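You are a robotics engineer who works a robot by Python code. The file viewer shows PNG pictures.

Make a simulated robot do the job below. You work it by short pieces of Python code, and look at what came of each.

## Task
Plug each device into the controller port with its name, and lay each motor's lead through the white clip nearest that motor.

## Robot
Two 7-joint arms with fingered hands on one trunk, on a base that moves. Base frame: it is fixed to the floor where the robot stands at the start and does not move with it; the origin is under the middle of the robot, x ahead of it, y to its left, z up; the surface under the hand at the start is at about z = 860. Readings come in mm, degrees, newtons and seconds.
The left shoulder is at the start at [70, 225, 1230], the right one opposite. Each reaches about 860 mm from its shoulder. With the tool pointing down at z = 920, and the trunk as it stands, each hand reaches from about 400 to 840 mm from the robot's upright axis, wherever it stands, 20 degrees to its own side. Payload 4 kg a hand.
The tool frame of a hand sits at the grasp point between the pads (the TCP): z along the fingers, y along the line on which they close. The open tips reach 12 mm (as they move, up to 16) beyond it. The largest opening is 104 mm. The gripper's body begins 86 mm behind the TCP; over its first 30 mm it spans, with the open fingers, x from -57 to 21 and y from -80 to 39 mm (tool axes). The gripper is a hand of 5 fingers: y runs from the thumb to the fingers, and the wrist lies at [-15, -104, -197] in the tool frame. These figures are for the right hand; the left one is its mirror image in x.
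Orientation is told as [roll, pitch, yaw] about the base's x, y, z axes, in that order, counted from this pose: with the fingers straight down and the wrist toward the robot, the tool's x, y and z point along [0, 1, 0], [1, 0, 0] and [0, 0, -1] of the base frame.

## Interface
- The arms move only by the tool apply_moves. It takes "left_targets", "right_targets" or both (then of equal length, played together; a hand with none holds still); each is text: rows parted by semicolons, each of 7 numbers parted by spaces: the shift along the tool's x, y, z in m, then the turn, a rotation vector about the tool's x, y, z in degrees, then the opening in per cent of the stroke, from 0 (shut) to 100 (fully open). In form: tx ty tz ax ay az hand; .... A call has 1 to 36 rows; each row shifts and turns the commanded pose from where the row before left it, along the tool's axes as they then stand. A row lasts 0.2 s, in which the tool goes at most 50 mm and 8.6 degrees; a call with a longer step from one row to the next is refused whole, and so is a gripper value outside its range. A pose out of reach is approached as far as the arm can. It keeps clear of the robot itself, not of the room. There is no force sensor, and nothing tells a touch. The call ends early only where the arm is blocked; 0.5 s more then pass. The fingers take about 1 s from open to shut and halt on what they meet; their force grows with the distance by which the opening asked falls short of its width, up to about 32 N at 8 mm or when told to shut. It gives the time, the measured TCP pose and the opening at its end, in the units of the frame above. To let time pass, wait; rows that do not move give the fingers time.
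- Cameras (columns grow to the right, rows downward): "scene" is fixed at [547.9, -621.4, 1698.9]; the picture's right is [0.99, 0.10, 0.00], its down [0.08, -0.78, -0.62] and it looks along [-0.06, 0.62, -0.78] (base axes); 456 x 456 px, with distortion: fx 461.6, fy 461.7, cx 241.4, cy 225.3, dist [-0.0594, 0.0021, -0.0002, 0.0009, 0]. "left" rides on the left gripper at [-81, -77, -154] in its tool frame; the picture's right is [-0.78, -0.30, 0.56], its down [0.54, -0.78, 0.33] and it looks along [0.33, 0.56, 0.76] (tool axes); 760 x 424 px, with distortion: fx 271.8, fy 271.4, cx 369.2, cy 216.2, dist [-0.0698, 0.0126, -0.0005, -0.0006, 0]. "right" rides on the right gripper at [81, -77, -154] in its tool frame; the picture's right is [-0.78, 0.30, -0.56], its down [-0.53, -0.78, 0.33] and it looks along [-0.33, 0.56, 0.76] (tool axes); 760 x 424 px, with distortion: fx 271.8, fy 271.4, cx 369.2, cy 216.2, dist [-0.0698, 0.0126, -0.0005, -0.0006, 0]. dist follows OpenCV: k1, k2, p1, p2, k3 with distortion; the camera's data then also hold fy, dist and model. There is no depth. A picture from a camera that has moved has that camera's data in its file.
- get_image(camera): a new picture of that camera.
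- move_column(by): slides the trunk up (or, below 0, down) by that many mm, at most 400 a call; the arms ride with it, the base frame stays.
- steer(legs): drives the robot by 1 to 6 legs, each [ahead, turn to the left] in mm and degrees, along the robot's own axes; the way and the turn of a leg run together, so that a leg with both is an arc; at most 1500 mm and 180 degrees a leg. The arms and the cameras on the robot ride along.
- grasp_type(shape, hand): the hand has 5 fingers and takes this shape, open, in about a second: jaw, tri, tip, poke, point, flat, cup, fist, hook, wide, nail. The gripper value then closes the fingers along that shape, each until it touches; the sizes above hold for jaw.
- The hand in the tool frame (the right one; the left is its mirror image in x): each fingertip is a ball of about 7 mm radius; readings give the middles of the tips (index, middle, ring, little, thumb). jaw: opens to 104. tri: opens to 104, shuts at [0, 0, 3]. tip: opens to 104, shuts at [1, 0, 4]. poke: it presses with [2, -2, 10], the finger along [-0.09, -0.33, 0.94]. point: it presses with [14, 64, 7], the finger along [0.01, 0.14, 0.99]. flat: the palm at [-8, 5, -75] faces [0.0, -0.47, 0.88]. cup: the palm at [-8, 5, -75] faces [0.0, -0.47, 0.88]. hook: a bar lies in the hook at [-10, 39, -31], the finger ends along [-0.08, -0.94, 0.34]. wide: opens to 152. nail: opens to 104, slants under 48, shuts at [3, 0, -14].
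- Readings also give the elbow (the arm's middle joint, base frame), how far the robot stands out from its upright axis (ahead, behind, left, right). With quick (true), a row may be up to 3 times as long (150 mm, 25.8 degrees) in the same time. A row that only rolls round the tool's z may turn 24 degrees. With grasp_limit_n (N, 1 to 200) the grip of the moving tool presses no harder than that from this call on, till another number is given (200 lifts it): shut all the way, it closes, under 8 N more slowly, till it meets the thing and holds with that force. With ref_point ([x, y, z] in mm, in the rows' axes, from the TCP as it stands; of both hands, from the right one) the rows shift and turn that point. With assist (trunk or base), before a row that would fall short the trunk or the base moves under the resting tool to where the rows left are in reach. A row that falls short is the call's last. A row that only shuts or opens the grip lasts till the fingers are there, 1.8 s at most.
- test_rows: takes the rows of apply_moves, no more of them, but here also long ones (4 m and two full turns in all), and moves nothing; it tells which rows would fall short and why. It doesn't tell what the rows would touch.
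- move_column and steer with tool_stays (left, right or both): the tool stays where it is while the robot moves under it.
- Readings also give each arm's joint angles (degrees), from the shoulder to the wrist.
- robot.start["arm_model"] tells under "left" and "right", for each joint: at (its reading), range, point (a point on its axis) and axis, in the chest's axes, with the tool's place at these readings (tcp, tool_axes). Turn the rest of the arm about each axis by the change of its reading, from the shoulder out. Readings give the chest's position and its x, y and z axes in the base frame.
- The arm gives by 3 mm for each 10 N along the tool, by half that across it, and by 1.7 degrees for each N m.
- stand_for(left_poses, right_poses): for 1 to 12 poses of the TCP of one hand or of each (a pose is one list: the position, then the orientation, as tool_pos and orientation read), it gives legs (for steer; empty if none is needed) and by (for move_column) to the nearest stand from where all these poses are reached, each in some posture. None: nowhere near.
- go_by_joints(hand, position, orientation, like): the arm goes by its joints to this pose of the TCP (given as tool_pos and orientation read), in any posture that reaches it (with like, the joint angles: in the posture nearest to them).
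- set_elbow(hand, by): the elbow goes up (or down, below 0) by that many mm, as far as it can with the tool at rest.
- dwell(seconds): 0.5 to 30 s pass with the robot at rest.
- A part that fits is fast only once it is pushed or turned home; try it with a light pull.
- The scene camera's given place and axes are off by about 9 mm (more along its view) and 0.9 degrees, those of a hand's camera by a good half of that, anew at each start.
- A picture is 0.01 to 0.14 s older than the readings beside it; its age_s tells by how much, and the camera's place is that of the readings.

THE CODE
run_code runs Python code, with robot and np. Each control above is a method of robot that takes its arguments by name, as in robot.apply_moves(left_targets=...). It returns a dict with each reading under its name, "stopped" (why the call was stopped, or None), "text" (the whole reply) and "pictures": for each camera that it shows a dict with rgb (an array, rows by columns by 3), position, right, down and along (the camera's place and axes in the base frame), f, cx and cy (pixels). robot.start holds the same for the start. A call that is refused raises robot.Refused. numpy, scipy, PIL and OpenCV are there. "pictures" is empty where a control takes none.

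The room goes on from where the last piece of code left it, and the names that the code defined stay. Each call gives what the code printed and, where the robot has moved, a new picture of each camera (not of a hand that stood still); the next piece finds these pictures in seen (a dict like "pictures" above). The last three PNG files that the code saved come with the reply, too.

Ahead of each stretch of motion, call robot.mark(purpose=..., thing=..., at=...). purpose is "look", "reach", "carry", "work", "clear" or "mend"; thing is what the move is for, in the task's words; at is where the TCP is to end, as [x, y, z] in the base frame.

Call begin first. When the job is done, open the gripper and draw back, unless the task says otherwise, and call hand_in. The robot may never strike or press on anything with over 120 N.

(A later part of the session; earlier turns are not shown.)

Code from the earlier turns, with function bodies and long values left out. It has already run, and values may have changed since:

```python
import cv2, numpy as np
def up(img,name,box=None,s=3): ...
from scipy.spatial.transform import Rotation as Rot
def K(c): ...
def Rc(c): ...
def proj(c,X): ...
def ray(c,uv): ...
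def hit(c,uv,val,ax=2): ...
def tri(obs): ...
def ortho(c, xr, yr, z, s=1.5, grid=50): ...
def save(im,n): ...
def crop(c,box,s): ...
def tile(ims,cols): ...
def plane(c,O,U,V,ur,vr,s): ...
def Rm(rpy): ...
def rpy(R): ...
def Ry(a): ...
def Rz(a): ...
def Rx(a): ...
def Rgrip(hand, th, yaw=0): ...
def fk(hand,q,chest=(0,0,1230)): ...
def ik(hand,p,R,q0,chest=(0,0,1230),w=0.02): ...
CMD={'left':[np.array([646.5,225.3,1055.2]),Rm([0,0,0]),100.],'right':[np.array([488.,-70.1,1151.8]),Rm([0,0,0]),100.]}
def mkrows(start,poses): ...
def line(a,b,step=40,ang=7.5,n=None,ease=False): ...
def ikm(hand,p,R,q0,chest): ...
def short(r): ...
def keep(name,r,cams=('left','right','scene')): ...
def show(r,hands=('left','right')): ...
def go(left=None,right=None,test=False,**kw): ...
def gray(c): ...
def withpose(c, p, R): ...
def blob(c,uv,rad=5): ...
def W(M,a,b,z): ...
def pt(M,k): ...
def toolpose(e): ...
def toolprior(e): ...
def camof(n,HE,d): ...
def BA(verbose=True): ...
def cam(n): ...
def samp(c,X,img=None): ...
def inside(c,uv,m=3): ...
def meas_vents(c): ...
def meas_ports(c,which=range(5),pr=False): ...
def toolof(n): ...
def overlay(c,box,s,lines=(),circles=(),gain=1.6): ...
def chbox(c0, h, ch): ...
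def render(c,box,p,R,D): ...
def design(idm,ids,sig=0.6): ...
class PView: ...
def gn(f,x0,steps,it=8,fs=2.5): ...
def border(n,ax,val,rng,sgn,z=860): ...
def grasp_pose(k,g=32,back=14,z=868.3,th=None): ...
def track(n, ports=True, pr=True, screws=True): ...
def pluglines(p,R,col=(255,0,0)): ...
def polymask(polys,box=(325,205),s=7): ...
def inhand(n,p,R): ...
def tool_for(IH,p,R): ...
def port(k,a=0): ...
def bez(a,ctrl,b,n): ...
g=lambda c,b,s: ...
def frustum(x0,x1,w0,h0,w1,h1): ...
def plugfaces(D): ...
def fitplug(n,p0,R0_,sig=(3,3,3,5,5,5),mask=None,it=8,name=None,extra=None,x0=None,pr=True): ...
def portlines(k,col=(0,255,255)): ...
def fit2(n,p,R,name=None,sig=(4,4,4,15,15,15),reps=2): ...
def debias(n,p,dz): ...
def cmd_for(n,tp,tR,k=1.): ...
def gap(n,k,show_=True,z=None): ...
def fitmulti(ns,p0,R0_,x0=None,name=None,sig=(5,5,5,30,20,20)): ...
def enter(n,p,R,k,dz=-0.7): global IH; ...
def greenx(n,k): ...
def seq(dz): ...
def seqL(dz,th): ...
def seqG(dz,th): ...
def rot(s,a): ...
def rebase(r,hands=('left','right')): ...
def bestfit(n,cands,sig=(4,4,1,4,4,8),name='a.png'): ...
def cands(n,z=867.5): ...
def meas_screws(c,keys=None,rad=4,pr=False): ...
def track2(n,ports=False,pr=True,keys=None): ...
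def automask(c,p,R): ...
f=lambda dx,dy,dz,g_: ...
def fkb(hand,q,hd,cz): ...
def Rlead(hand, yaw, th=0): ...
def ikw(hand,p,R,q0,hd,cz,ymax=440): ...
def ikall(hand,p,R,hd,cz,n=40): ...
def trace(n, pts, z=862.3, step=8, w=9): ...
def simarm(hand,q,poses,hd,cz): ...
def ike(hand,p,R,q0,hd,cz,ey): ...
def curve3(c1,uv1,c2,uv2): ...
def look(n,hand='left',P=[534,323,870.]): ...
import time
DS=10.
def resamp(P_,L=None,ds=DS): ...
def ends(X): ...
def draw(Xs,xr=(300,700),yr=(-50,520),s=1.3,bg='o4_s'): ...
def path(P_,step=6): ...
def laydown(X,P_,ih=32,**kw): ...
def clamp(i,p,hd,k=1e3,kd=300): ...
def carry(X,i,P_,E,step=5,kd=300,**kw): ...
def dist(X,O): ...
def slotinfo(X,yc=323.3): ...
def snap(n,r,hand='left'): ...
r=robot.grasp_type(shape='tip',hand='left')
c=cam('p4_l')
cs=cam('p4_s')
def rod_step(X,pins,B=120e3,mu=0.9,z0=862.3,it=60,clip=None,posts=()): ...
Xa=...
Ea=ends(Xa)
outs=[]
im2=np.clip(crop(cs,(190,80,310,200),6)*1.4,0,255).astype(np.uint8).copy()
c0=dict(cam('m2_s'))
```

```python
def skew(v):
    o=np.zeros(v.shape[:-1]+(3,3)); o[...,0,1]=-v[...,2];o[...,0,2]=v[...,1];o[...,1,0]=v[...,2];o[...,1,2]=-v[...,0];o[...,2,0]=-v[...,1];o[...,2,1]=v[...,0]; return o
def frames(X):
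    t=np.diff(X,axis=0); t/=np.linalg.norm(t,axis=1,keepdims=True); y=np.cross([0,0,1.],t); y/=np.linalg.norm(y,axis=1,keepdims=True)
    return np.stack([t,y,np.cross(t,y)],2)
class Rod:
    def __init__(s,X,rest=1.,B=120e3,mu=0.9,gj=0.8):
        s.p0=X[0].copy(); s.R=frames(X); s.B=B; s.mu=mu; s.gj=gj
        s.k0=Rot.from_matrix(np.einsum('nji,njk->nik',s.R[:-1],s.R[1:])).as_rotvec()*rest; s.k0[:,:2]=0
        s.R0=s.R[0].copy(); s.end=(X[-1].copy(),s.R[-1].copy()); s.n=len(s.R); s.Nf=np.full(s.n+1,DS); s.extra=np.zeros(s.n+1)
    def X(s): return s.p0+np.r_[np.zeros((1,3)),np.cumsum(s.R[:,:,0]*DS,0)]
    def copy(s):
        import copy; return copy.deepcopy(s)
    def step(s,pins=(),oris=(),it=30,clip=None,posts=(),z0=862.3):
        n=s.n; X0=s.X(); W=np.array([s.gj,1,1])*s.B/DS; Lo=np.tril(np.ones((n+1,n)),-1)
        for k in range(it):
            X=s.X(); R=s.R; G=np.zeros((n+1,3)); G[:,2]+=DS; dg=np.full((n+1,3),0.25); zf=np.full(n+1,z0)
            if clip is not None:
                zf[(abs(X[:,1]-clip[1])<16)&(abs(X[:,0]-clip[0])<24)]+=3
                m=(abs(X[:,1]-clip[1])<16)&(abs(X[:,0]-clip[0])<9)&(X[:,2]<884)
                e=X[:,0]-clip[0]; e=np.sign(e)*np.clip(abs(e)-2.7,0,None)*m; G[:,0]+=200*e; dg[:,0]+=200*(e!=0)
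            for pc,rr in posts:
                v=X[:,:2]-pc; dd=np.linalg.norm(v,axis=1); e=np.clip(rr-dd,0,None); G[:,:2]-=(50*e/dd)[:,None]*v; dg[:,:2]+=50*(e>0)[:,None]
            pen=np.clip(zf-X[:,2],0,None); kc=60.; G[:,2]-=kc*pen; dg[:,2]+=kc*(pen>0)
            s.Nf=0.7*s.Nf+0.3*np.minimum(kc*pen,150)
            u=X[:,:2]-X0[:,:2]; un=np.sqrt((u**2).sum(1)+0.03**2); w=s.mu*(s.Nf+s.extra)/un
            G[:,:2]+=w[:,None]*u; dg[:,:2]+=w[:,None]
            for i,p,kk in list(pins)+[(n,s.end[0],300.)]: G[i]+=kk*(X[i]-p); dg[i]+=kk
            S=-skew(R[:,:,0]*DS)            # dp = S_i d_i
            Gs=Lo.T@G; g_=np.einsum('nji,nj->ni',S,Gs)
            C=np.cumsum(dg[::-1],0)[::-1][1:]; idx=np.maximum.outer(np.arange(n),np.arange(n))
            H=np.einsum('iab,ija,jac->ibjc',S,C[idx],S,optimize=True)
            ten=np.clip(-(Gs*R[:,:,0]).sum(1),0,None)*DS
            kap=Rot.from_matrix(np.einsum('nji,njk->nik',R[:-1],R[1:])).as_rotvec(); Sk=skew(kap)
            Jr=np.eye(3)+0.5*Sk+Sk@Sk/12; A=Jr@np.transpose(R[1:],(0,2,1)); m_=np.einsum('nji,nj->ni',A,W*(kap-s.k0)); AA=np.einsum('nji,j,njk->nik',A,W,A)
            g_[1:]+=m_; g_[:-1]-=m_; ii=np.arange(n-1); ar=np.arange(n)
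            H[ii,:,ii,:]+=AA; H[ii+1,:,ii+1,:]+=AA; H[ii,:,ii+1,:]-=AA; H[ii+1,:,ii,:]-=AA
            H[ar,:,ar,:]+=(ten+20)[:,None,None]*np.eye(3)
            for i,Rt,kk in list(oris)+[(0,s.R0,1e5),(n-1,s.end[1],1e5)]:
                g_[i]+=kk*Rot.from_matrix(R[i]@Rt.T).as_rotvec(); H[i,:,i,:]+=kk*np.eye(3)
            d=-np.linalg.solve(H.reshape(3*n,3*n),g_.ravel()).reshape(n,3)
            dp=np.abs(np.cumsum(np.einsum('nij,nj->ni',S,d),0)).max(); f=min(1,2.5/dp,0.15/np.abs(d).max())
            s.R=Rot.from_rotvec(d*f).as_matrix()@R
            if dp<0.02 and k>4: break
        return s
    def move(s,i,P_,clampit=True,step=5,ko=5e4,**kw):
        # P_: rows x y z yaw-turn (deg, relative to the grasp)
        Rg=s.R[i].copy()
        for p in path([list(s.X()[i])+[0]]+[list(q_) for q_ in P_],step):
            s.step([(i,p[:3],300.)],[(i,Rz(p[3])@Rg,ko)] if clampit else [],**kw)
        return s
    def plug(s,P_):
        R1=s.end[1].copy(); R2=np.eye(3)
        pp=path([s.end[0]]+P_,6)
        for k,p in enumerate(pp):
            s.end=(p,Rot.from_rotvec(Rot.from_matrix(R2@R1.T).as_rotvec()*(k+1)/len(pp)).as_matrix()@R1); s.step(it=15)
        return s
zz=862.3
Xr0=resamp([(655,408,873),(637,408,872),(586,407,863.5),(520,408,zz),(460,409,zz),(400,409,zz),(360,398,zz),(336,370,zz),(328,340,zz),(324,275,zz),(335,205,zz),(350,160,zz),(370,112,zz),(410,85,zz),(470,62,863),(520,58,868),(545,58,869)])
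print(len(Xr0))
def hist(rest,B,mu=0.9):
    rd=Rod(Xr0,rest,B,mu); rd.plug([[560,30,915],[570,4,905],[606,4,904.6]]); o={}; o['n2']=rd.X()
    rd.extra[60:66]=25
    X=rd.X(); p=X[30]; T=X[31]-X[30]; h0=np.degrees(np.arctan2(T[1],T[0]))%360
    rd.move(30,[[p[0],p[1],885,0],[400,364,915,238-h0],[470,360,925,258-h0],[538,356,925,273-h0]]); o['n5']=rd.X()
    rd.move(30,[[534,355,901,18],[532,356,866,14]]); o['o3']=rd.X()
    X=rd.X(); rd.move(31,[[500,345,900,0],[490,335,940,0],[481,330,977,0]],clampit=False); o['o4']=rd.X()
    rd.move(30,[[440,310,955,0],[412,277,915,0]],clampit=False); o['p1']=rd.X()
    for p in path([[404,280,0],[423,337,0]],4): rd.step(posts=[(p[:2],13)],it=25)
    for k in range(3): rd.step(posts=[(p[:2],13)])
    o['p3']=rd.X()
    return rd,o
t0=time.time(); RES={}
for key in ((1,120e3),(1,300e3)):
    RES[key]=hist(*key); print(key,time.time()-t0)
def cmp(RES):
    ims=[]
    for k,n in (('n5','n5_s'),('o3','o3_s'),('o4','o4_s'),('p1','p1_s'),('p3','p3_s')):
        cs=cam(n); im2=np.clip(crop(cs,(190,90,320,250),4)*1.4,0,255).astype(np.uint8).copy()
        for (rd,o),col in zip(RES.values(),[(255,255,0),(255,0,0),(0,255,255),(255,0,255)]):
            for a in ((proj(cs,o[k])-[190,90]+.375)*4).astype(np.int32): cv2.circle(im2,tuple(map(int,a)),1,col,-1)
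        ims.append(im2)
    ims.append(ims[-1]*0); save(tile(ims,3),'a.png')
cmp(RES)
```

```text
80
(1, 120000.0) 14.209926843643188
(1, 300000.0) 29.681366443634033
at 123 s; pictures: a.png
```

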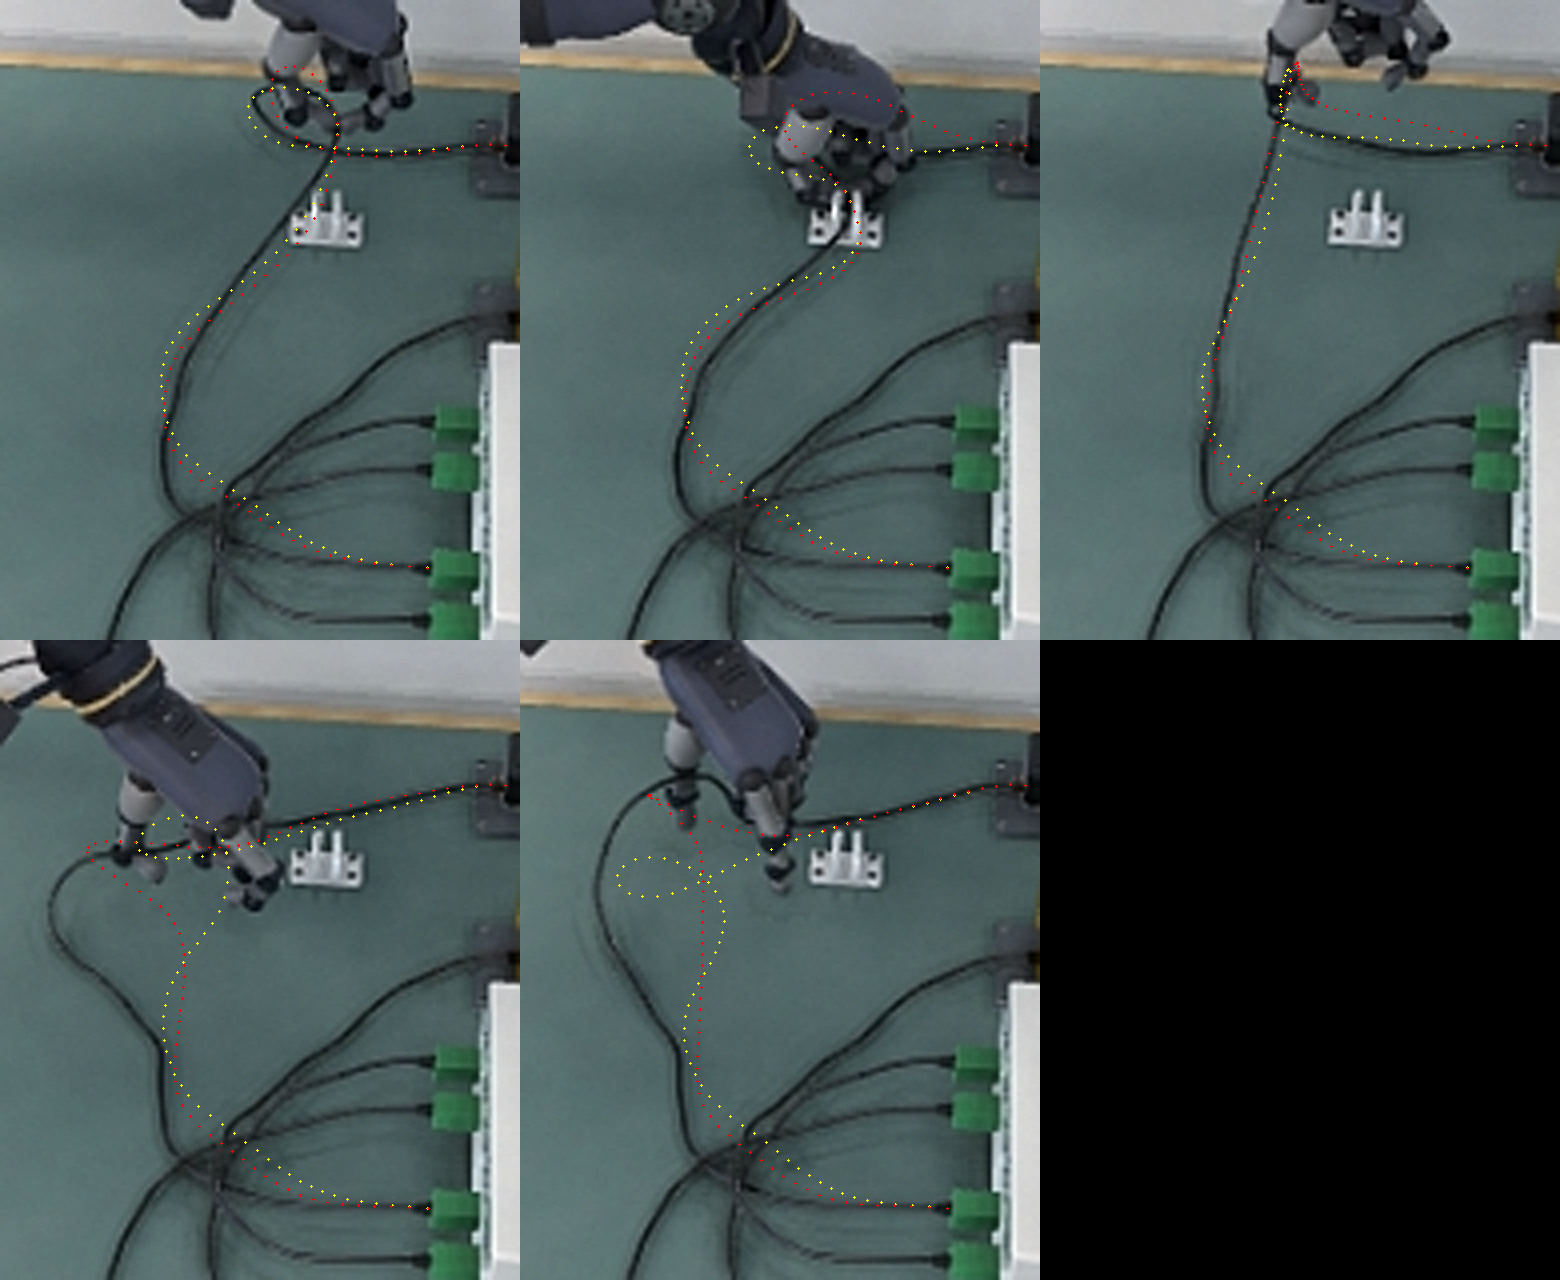

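```python
cs=cam('p4_s')
def vplane(c,uv,a,b):
    a=np.array(a,float); b=np.array(b,float); n=np.r_[-(b-a)[1],(b-a)[0],0]; d=ray(c,np.array(uv,float))[0]; o=np.array(c['position']); return o+d*((np.r_[a,0]-o)@n)/(d@n)
for u in [(940,372),(800,405),(700,433),(620,445),(555,450)]: print(u,np.ravel(hit(cs,np.array(u)/8+[190,80]-.44,862.3)))
for u in [(455,440),(440,428),(425,408),(408,384),(385,365),(350,355)]: print(u,vplane(cs,np.array(u)/8+[190,80]-.44,(426,323),(480,358)),vplane(cs,np.array(u)/8+[190,80]-.44,(426,323),(470,361)))
for yaw in (-40,-32):
    a=[np.array([462.,348,882]),Rlead('left',yaw,0),30]
    o=simarm('left',r['left_joint angles'],line(CMD['left'],a,n=3),-8.8,1371); print(yaw,o[-1])
```

```text
(940, 372) [631.2 418.1 862.3]
(800, 405) [582.3 395.6 862.3]
(700, 433) [548.1 377.4 862.3]
(620, 445) [520.7 368.5 862.3]
(555, 450) [498.4 363.9 862.3]
(455, 440) [464.9 348.2 877.5] [464.3 356.  870.8]
(440, 428) [460.1 345.1 885.1] [459.4 351.9 879.3]
(425, 408) [455.3 342.  896. ] [454.7 347.8 891.1]
(408, 384) [449.9 338.5 908.8] [449.4 343.2 904.9]
(385, 365) [442.8 333.9 920.1] [442.4 337.2 917.4]
(350, 355) [432.  326.9 929.2] [431.9 328.1 928.2]
-40 (array([-16.8,  41.2,   9.9,  94.7,  67.9, -54.6, -45.1]), np.float64(0.000957233577699764), array([  85.3,  437.2, 1130. ]), array([ 391.6,  426.6, 1079.2]))
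-32 (array([-18.5,  38.8,  11.5,  97.6,  60.7, -52.7, -35. ]), np.float64(0.00012411763496533748), array([  74. ,  428.4, 1123.1]), array([ 381.3,  416. , 1079.2]))
at 123 s; pictures: none, as the robot has not moved
```

```python
robot.mark(purpose='mend',thing="left motor's lead",at=[462,349,876])
a=[np.array([462.,348,880]),Rlead('left',-35,0),28]
p0=CMD['left']
ps=[[np.array([457.,316,891]),Rlead('left',-39,0),78],[np.array([457.,326,889]),Rlead('left',-38,0),58],[np.array([458.,336,886]),Rlead('left',-37,0),42],[np.array([460.,344,882]),Rlead('left',-36,0),32],a]
r=go(left=ps); show(r,['left'])
snap('p5',r)
c=cam('p5_l'); cs=cam('p5_s')
save(np.clip(crop(cs,(190,80,310,200),8)*1.5,0,255).astype(np.uint8),'a.png')
save(g(c,(230,150,580,400),3),'b.png')
```

```text
t 124.5 stopped None chest [1.2, -1.0, 1370.6]
left [463.6 347.9 878.9] [-0.3, -0.1, -35.1] err [ 1.6 -0.1 -1.1] [-0.3  0.1 -0.1] open 32.7 q [-17.5, 39.9, 10.4, 95.8, 64.2, -53.0, -39.3] elbow [79.7, 431.4, 1122.4]
   tips [[-0.1, 22.1, 3.7], [9.1, -3.6, -47.7], [24.9, -7.0, -56.4], [36.2, -8.2, -62.4], [0.4, -24.5, 2.7]]
no features
p5_l 0 med None dv [0. 0. 0. 0. 0. 0.] tool [462.7 347.5 879.8] minus cmd [ 0.7 -0.5 -0.2]
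at 125 s; pictures: scene, left, a.png, b.png
```

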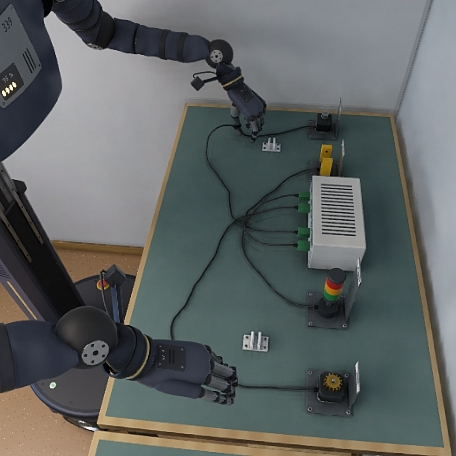

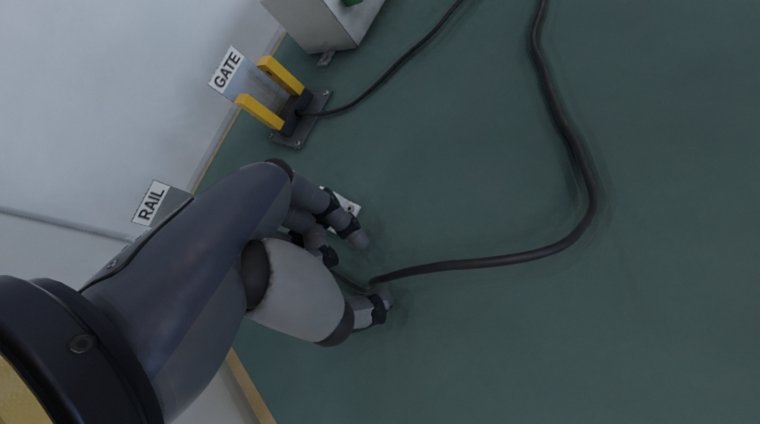

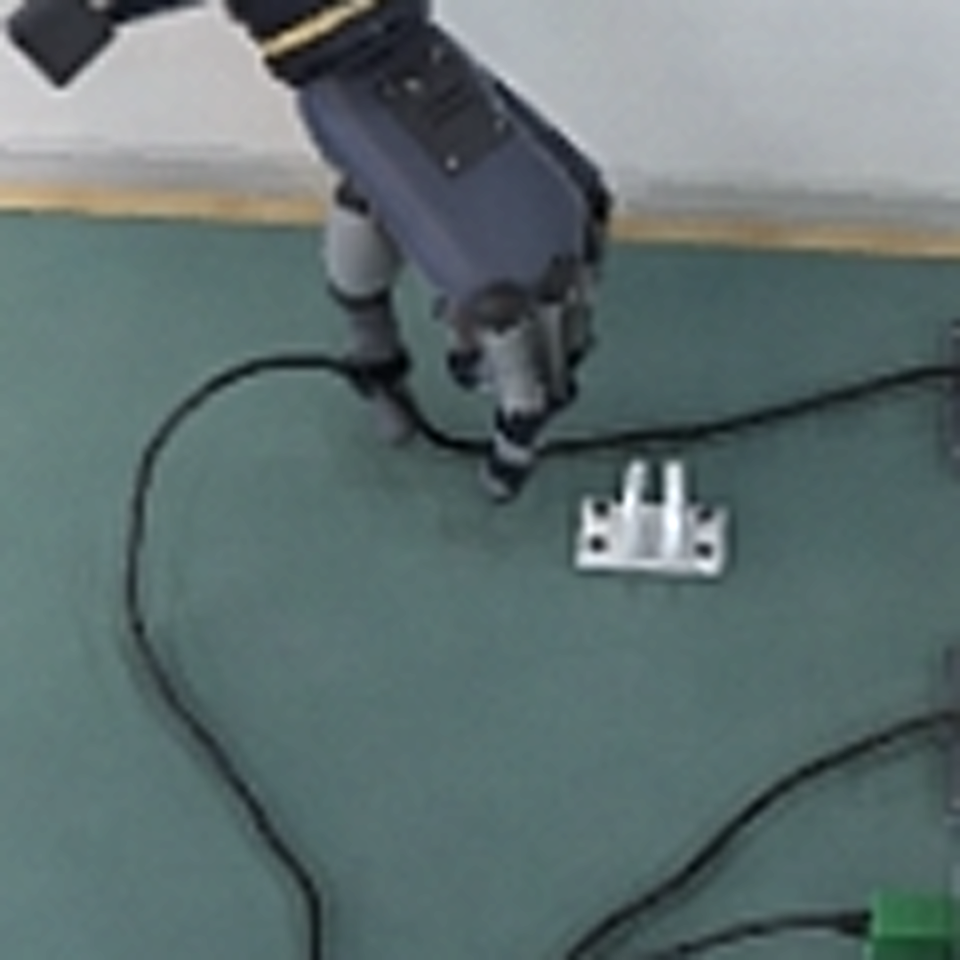

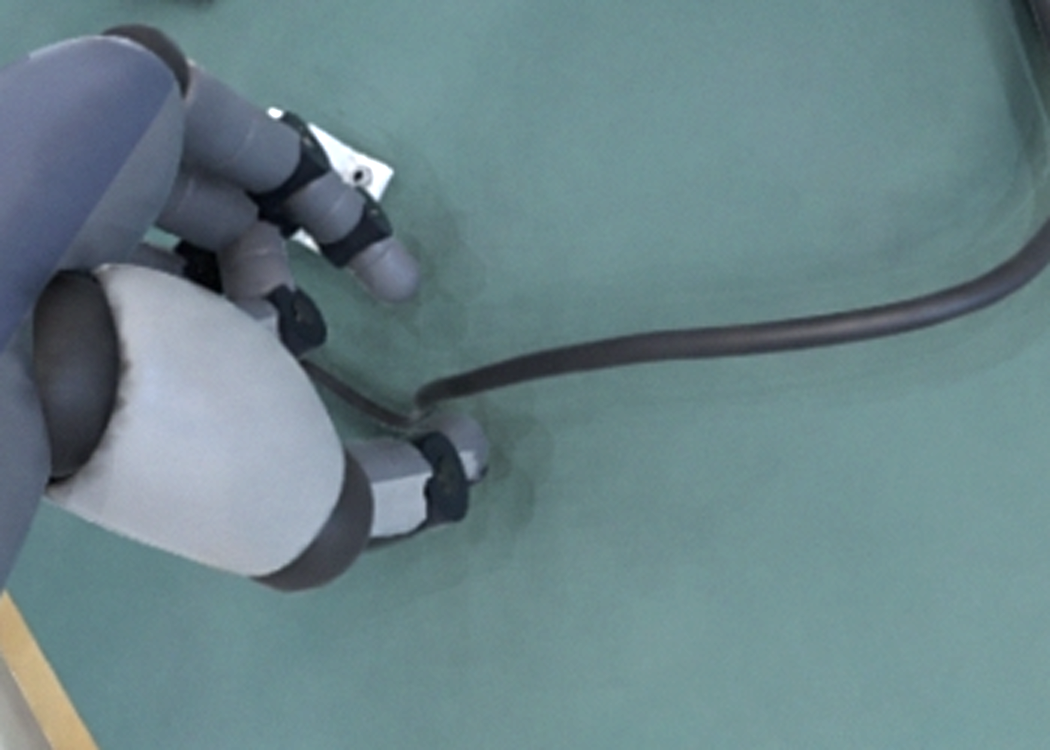

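```python
Lf=np.array([(310,368),(345,391),(380,413),(405,422),(417,412),(425,397),(460,385),(520,369),(600,353),(700,342),(800,333),(900,317),(980,293),(1040,255)],float)/3+[230,150]-.333
S=np.array([(700,433),(620,444),(555,448),(490,448),(455,446),(432,434),(412,413),(392,390),(365,374),(330,364),(290,361),(250,368),(205,393),(165,433),(143,480),(134,550),(134,620),(160,675),(205,735),(260,815),(305,885)])/8+[190,80]-0.44
A=curve3(c,Lf,cs,S); p,R=toolof('p5_l'); print(np.c_[A,(A[:,:3]-p)@R])
for tp in r['left_fingertips'][0],r['left_fingertips'][4]:
    P_=p+R@np.array(tp); print(P_,(proj(c,P_[None])[0]-[230,150]+.333)*3,(proj(cs,P_[None])[0]-[190,80]+.44)*8)
save(g(c,(325,235,425,325),9),'b.png'); save(np.clip(crop(cs,(228,115,268,150),22)*2,0,255).astype(np.uint8),'a.png')
```

```text
[[ 501.8  368.4  859.9   -0.    39.7   19.9   19.7]
 [ 488.4  368.   858.8    0.2   31.6    9.2   20.8]
 [ 475.1  367.   858.8   -0.    23.1   -1.1   20.8]
 [ 465.7  364.5  861.    -0.1   15.7   -7.3   18.7]
 [ 459.6  359.4  867.8    0.1    8.1   -9.4   11.9]
 [ 438.1  349.3  900.5    0.1  -12.9  -21.1  -20.7]
 [ 425.8  342.3  911.6   -0.   -25.7  -27.1  -31.8]
 [ 413.5  334.4  919.     0.   -39.2  -32.7  -39.1]
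 [ 401.9  326.7  922.5   -0.1  -52.2  -37.7  -42.5]
 [ 391.2  319.5  921.     0.   -64.3  -42.3  -41. ]
 [ 381.8  312.7  916.7   -0.2  -75.2  -46.1  -36.6]
 [ 395.   280.7  771.8   -0.   -93.1  -17.2  108.4]
 [ 375.5  276.9  816.9    0.1 -107.6  -30.8   63.4]
 [ 364.2  283.3  881.9    0.1 -109.2  -43.6   -1.6]]
[480.7 334.7 876.1] [385.3 271.6] [497.9 472. ]
[442.9 361.9 877. ] [442.1 456.5] [394.7 411.3]
at 125 s; pictures: b.png, a.png
```

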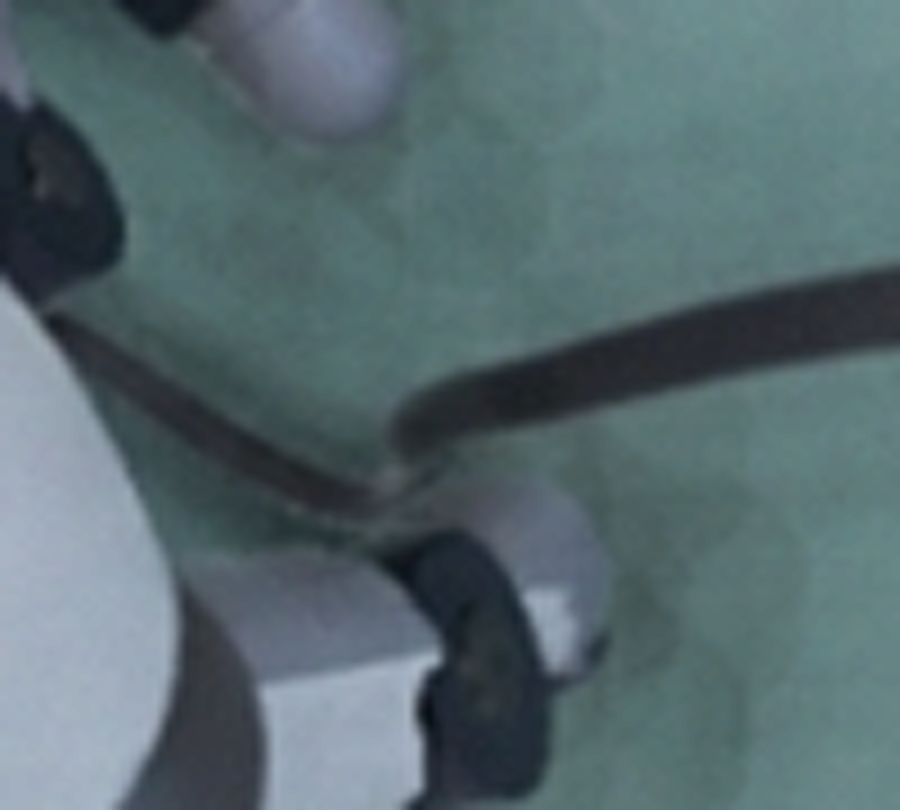

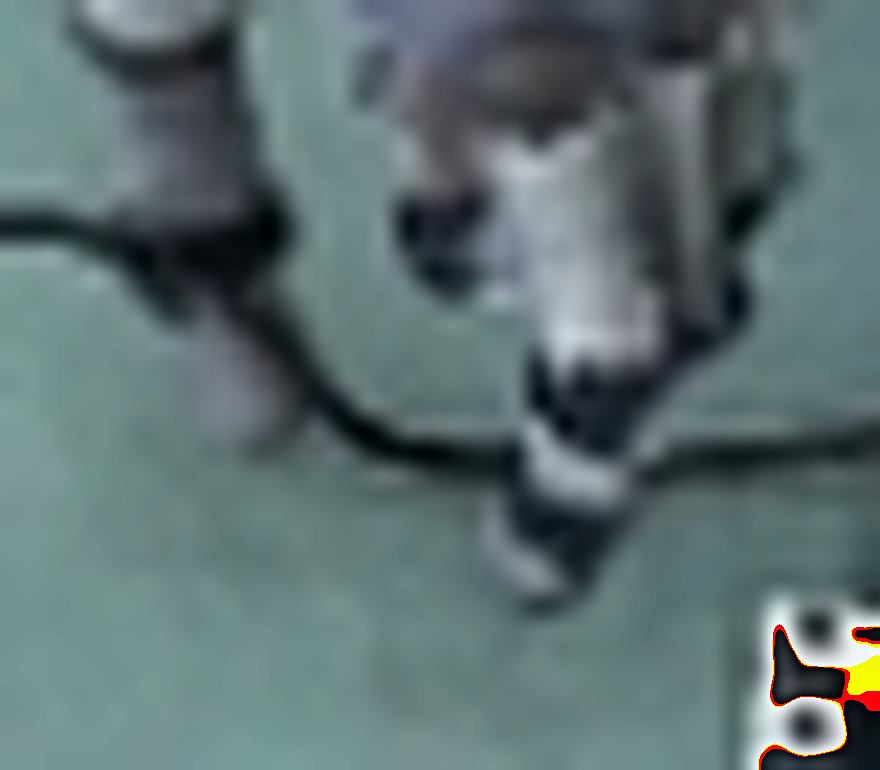

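```python
R=Rlead('left',-35,0)
ps=[[np.array([458.5,353,879.3]),R,19],[np.array([456,357,878.5]),R,11],[np.array([456,357,878.5]),R,0]]
r=go(left=ps,grasp_limit_n=5); show(r,['left'])
snap('p6',r)
c=cam('p6_l'); cs=cam('p6_s')
save(np.clip(crop(cs,(190,80,310,200),8)*1.5,0,255).astype(np.uint8),'a.png')
save(g(c,(300,200,470,340),6),'b.png')
```

```text
t 126.6 stopped None chest [1.1, -1.3, 1370.6]
left [457.  355.8 877.8] [-0.3, 0.0, -35.3] err [ 1.  -1.2 -0.7] [-0.2  0.2 -0.3] open 0.0 q [-19.0, 40.4, 11.6, 95.5, 65.8, -52.6, -41.0] elbow [75.7, 434.0, 1129.7]
   tips [[-2.1, 6.9, 5.0], [9.7, -4.1, -46.8], [24.3, -7.1, -54.4], [35.8, -7.7, -60.4], [-0.3, -7.1, 5.0]]
p6_l 1 med 0.06 dv [ 0.7 -1.   0.9 -0.  -0.  -0. ] tool [457.1 355.1 879.1] minus cmd [ 1.1 -1.9  0.7]
at 127 s; pictures: scene, left, a.png, b.png
```

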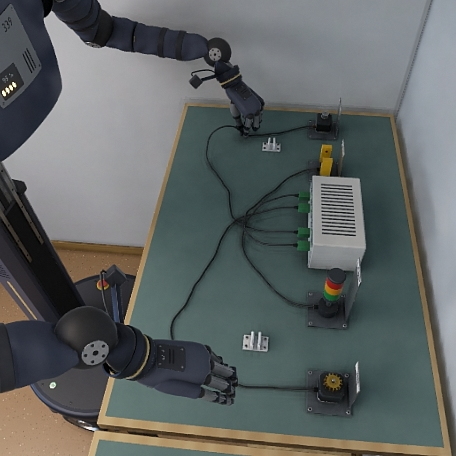

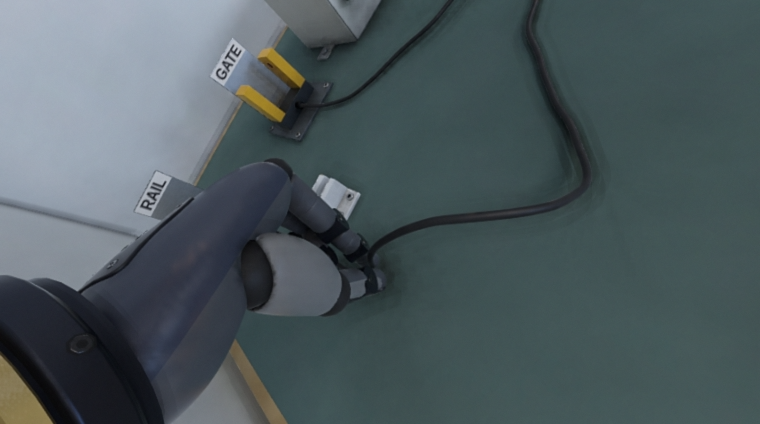

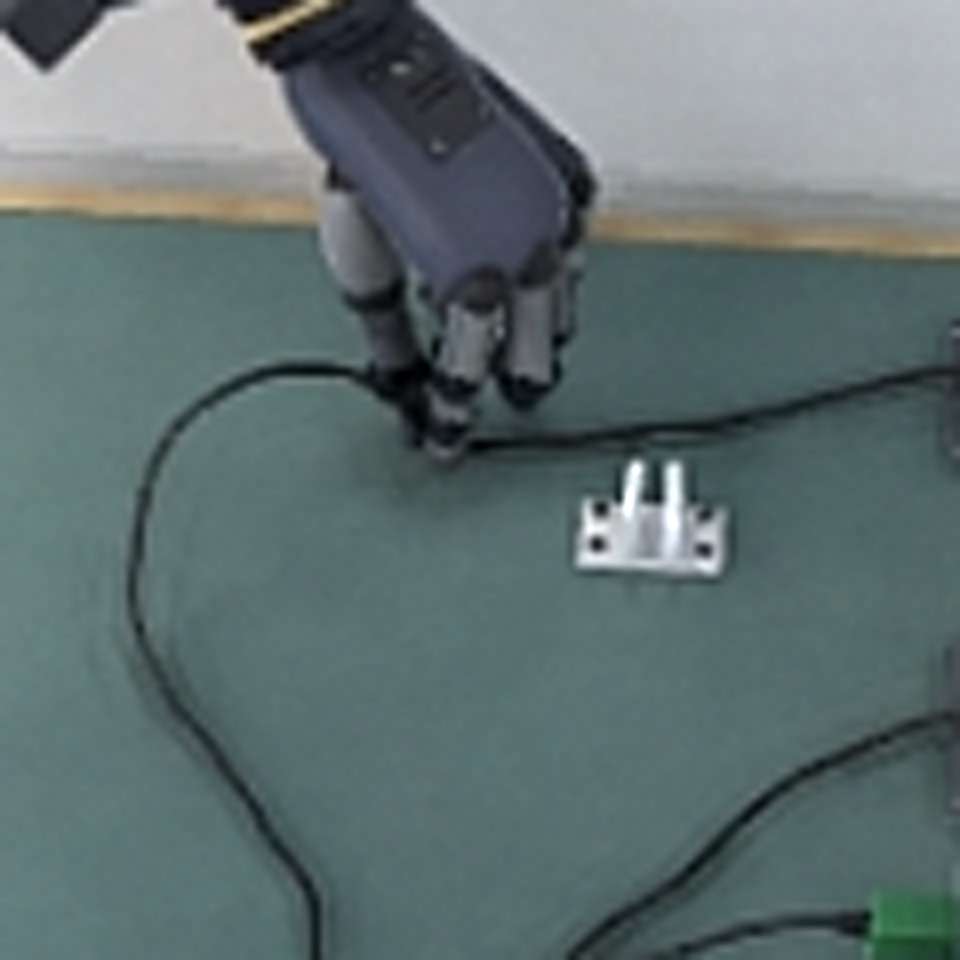

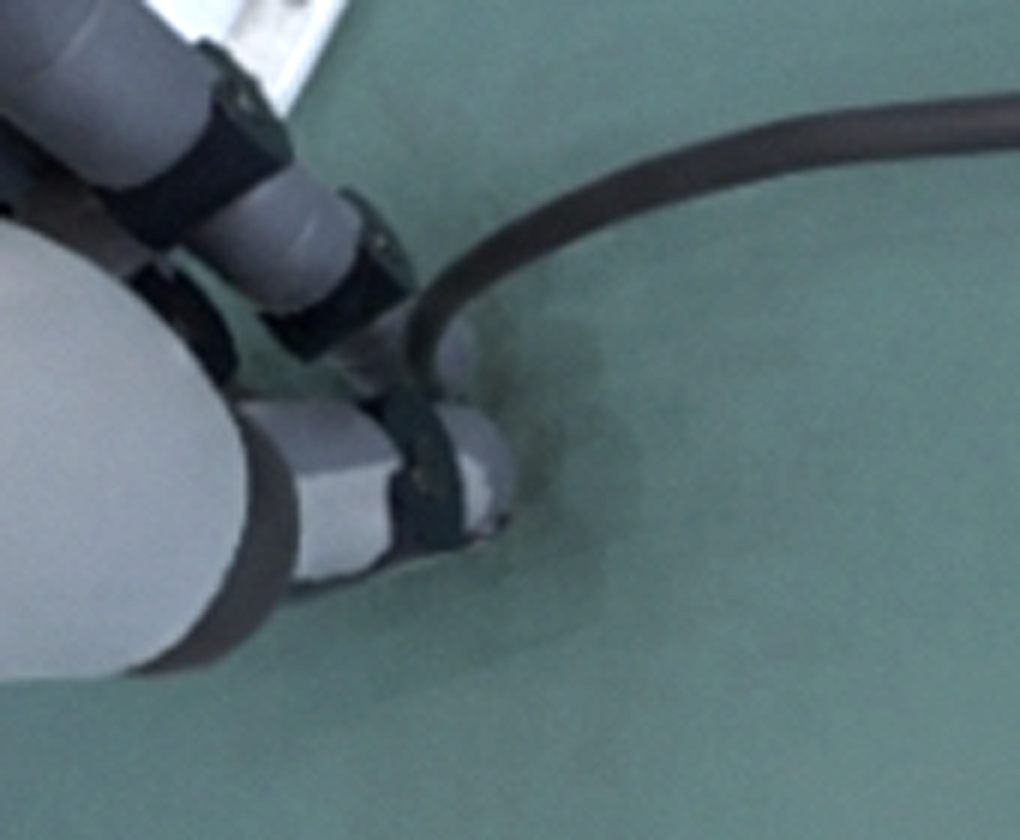

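```python
robot.mark(purpose='carry',thing="left motor's lead",at=[537,289,875])
b=[np.array([537.,289,918]),Rlead('left',-4,0),0]
p0=[np.array([458.,355,886]),Rlead('left',-35,0),0]
ps=[p0]+bez(p0,[[466,345,915],[495,300,925]],b,9)
o=simarm('left',r['left_joint angles'],ps,-8.8,1371); print([x[2].round(0).tolist() for x in o[::3]])
r=go(left=ps); show(r,['left'])
snap('p7',r)
c=cam('p7_l'); cs=cam('p7_s')
save(np.clip(crop(cs,(200,85,320,205),8)*1.5,0,255).astype(np.uint8),'a.png')
save(g(c,(230,170,580,420),3),'b.png')
```

```text
[[74.0, 437.0, 1131.0], [77.0, 421.0, 1116.0], [100.0, 380.0, 1086.0], [128.0, 345.0, 1069.0]]
t 129.4 stopped None chest [0.9, -0.4, 1371.7]
left [539.3 288.9 918.3] [-0.3, 0.2, -4.0] err [ 2.3 -0.1  0.3] [-0.3  0.2  0. ] open 0.0 q [-2.6, 25.0, 6.1, 102.9, 22.7, -64.9, 5.2] elbow [130.4, 350.6, 1072.9]
   tips [[-0.7, 4.6, 5.1], [8.8, -2.4, -57.1], [25.3, -4.3, -63.7], [36.8, -5.7, -69.6], [-0.1, -9.0, 4.3]]
p7_l 2 med 0.11 dv [ 1.6 -0.6 -0.2 -0.  -0.  -0. ] tool [540.2 288.1 918.6] minus cmd [ 3.2 -0.9  0.6]
at 129 s; pictures: scene, left, a.png, b.png
```

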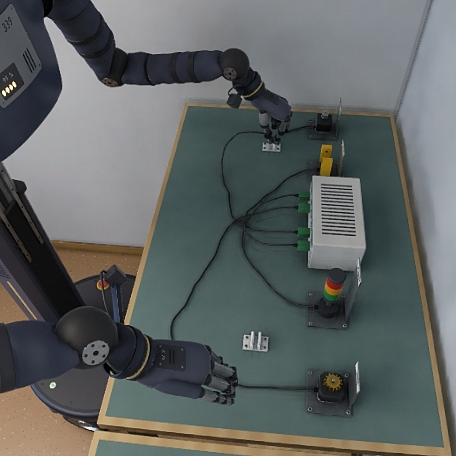

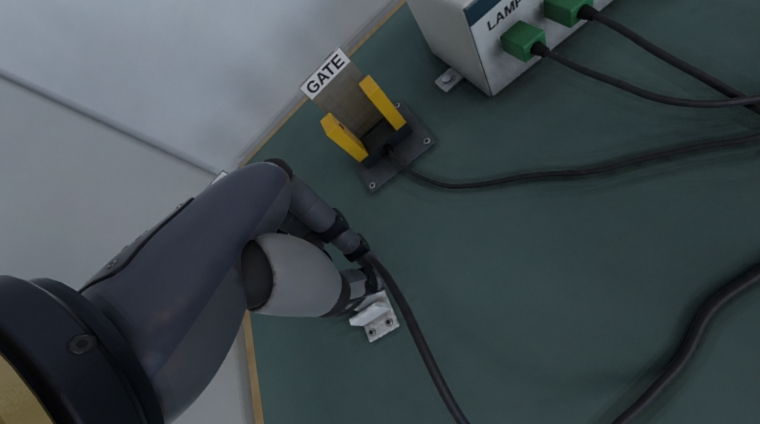

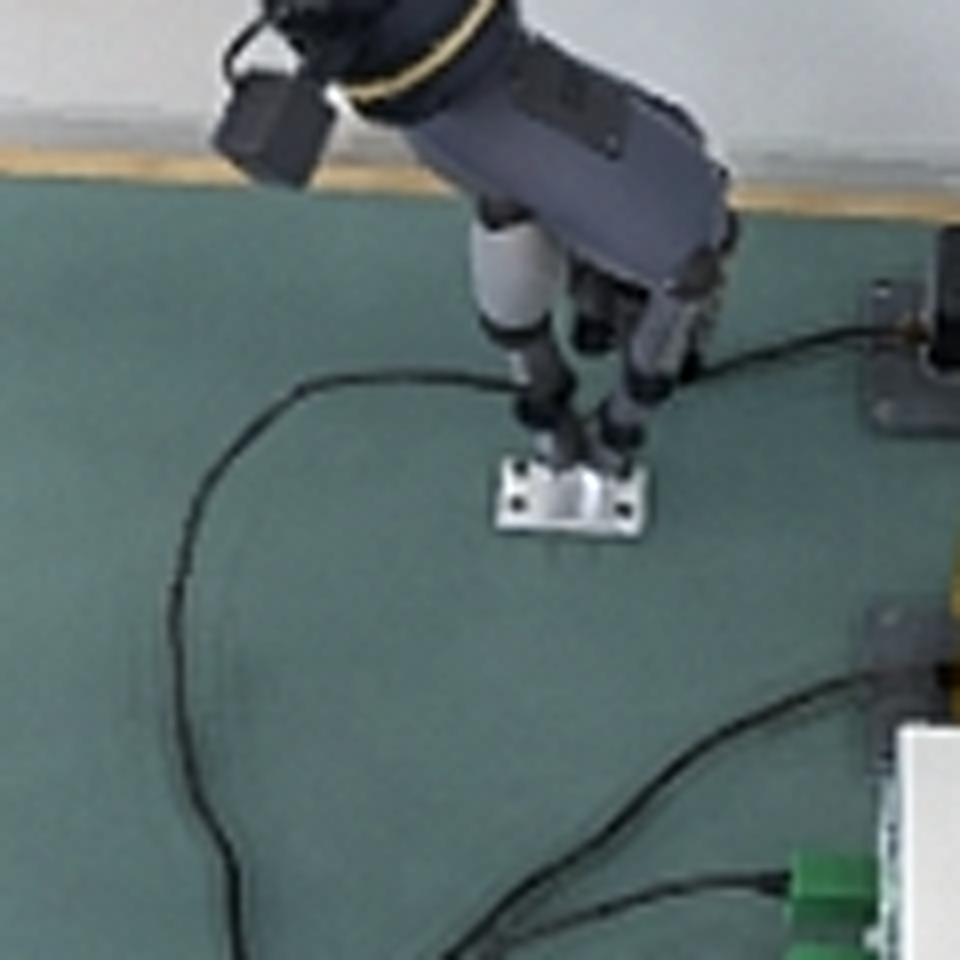

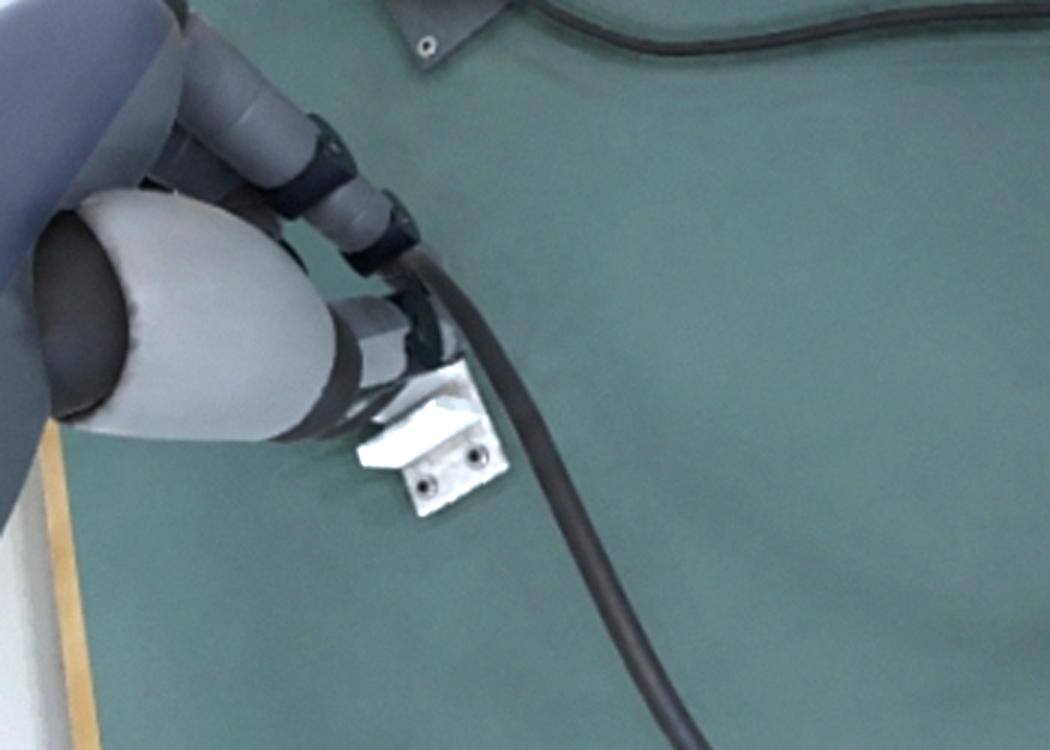

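```python
save(np.clip(crop(c,(320,240,420,350),9)*2.2,0,255).astype(np.uint8),'b.png'); save(np.clip(crop(cs,(250,112,320,158),14)*2.2,0,255).astype(np.uint8),'a.png')
p,R=toolof('p7_l')
for P_ in ([534.1,338,883],[534.1,308,883],[534.1,338,895],[534.1,323,900],[534.1,308,905],[540,338,895],[528,338,895],[540,360,880],p+R@[0,-2,2]):
    P_=np.array(P_,float); print(P_,(proj(c,P_[None])[0]-[320,240]+.44)*9,(proj(cs,P_[None])[0]-[250,112]+.46)*14)
```

```text
[534.1 338.  883. ] [229.4 664.4] [309.5 356.2]
[534.1 308.  883. ] [483.6 500.4] [301.1 460.4]
[534.1 338.  895. ] [143.  656.5] [312.4 308. ]
[534.1 323.  900. ] [234.  567.8] [309.4 339.4]
[534.1 308.  905. ] [333.2 470.8] [306.4 371.5]
[540. 338. 895.] [123.9 593.7] [343.2 309.9]
[528. 338. 895.] [163.5 723.3] [280.5 306.2]
[540. 360. 880.] [ 61.9 716.2] [344.9 295.7]
[538.2 288.2 916.6] [421.7 270. ] [325.6 395.3]
at 129 s; pictures: b.png, a.png
```

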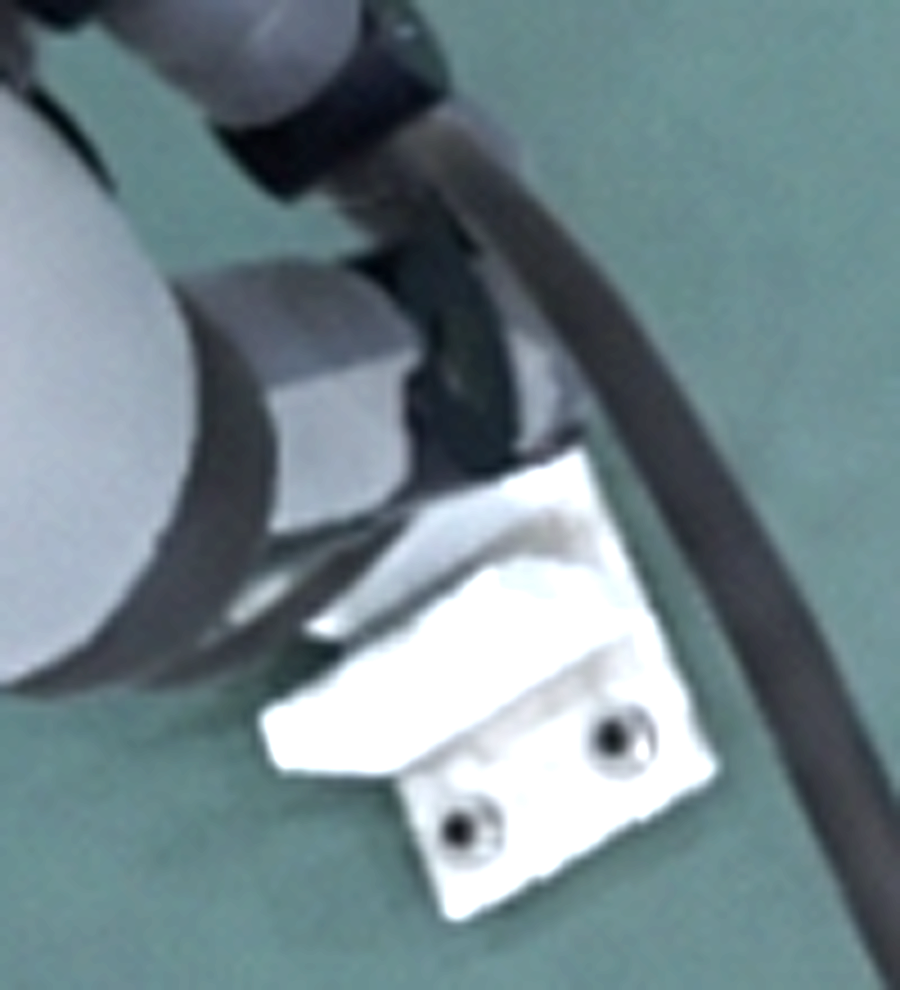

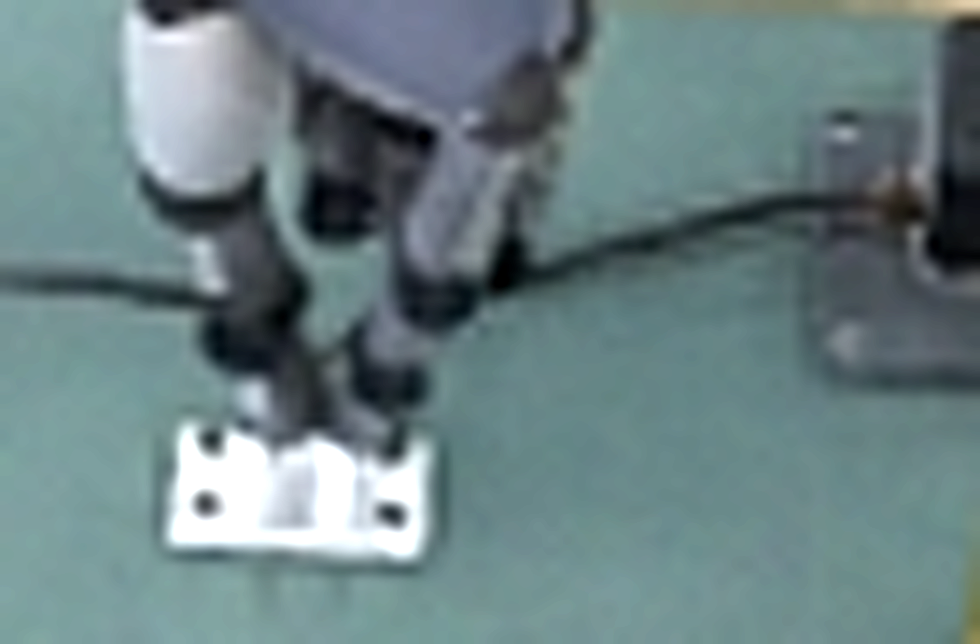

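```python
for u in [(400,522),(350,563),(300,603),(250,638),(200,666),(150,684)]:
    uv=np.array(u)/9+[320,240]-.44
    print(u,[np.ravel(hit(c,uv,z))[:2].round(1).tolist() for z in (870,878,886,894,902)])
for u in [(850,203),(770,208),(680,232),(600,256),(540,278)]:
    uv=np.array(u)/14+[250,112]-.46
    print(u,[np.ravel(hit(cs,uv,z))[:2].round(1).tolist() for z in (862.3,868)])
im=np.clip(crop(c,(320,240,420,350),9)*1.7,0,255).astype(np.uint8).copy()
for x,z,col in ((529.1,883,(255,0,0)),(539.1,883,(255,0,0)),(542.5,883,(255,255,0)),(539.1,863,(0,255,0))):
    u=((proj(c,np.array([[x,338,z],[x,308,z]],float))-[320,240]+.44)*9).astype(int); cv2.line(im,tuple(map(int,u[0])),tuple(map(int,u[1])),col,1)
save(im,'b.png')
```

```text
(400, 522) [[542.1, 323.8], [538.7, 319.3], [535.4, 314.7], [532.0, 310.2], [528.7, 305.7]]
(350, 563) [[541.3, 330.4], [538.0, 325.6], [534.7, 320.8], [531.4, 316.0], [528.1, 311.2]]
(300, 603) [[540.7, 337.1], [537.4, 332.0], [534.1, 326.9], [530.8, 321.9], [527.6, 316.8]]
(250, 638) [[540.5, 343.7], [537.2, 338.4], [533.9, 333.0], [530.6, 327.7], [527.4, 322.3]]
(200, 666) [[540.8, 350.2], [537.5, 344.6], [534.3, 339.0], [531.0, 333.4], [527.7, 327.8]]
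(150, 684) [[542.1, 356.5], [538.7, 350.6], [535.4, 344.7], [532.1, 338.9], [528.7, 333.0]]
(850, 203) [[640.2, 419.1], [639.6, 412.0]]
(770, 208) [[624.1, 416.0], [623.6, 409.0]]
(680, 232) [[606.1, 406.8], [605.7, 399.8]]
(600, 256) [[590.2, 397.9], [589.9, 391.0]]
(540, 278) [[578.4, 390.0], [578.2, 383.2]]
at 129 s; pictures: b.png
```

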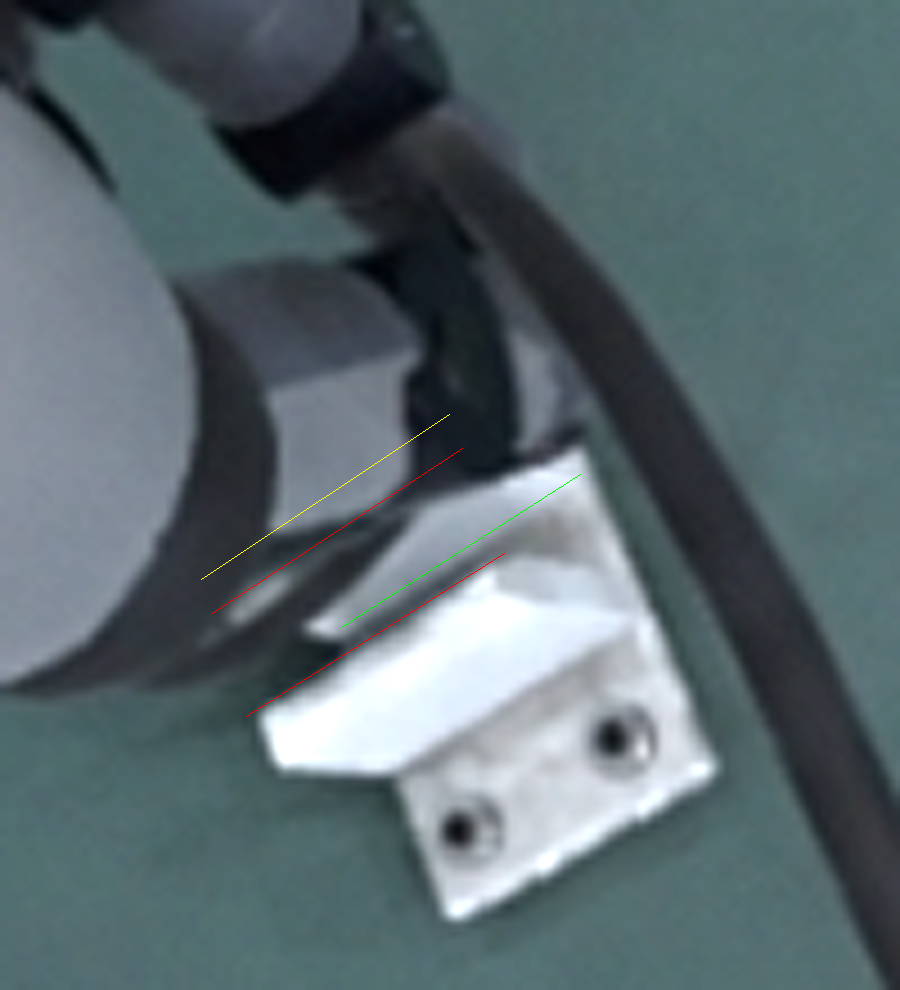

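```python
b=[np.array([534.,283,876]),Rlead('left',-6,0),0]
ps=line(CMD['left'],b,n=6,ease=True)
r=go(left=ps); show(r,['left'])
snap('p8',r)
c=cam('p8_l'); cs=cam('p8_s')
save(np.clip(crop(cs,(200,95,320,215),8)*1.5,0,255).astype(np.uint8),'a.png')
save(g(c,(230,170,580,420),3),'b.png')
```

```text
t 131.1 stopped None chest [0.9, -0.4, 1371.7]
left [534.4 283.  876.6] [-0.1, 0.2, -5.6] err [0.4 0.  0.6] [-0.1  0.2  0.4] open 0.0 q [-3.8, 23.5, 4.1, 97.1, 22.4, -57.5, 2.6] elbow [123.3, 344.0, 1066.9]
   tips [[-0.7, 4.6, 5.1], [8.8, -2.4, -57.1], [25.3, -4.3, -63.7], [36.8, -5.7, -69.6], [-0.1, -9.0, 4.3]]
p8_l 1 med 0.06 dv [ 1.3 -1.4 -0.4 -0.  -0.  -0. ] tool [535.6 281.5 876.4] minus cmd [ 1.6 -1.5  0.3]
at 131 s; pictures: scene, left, a.png, b.png
```

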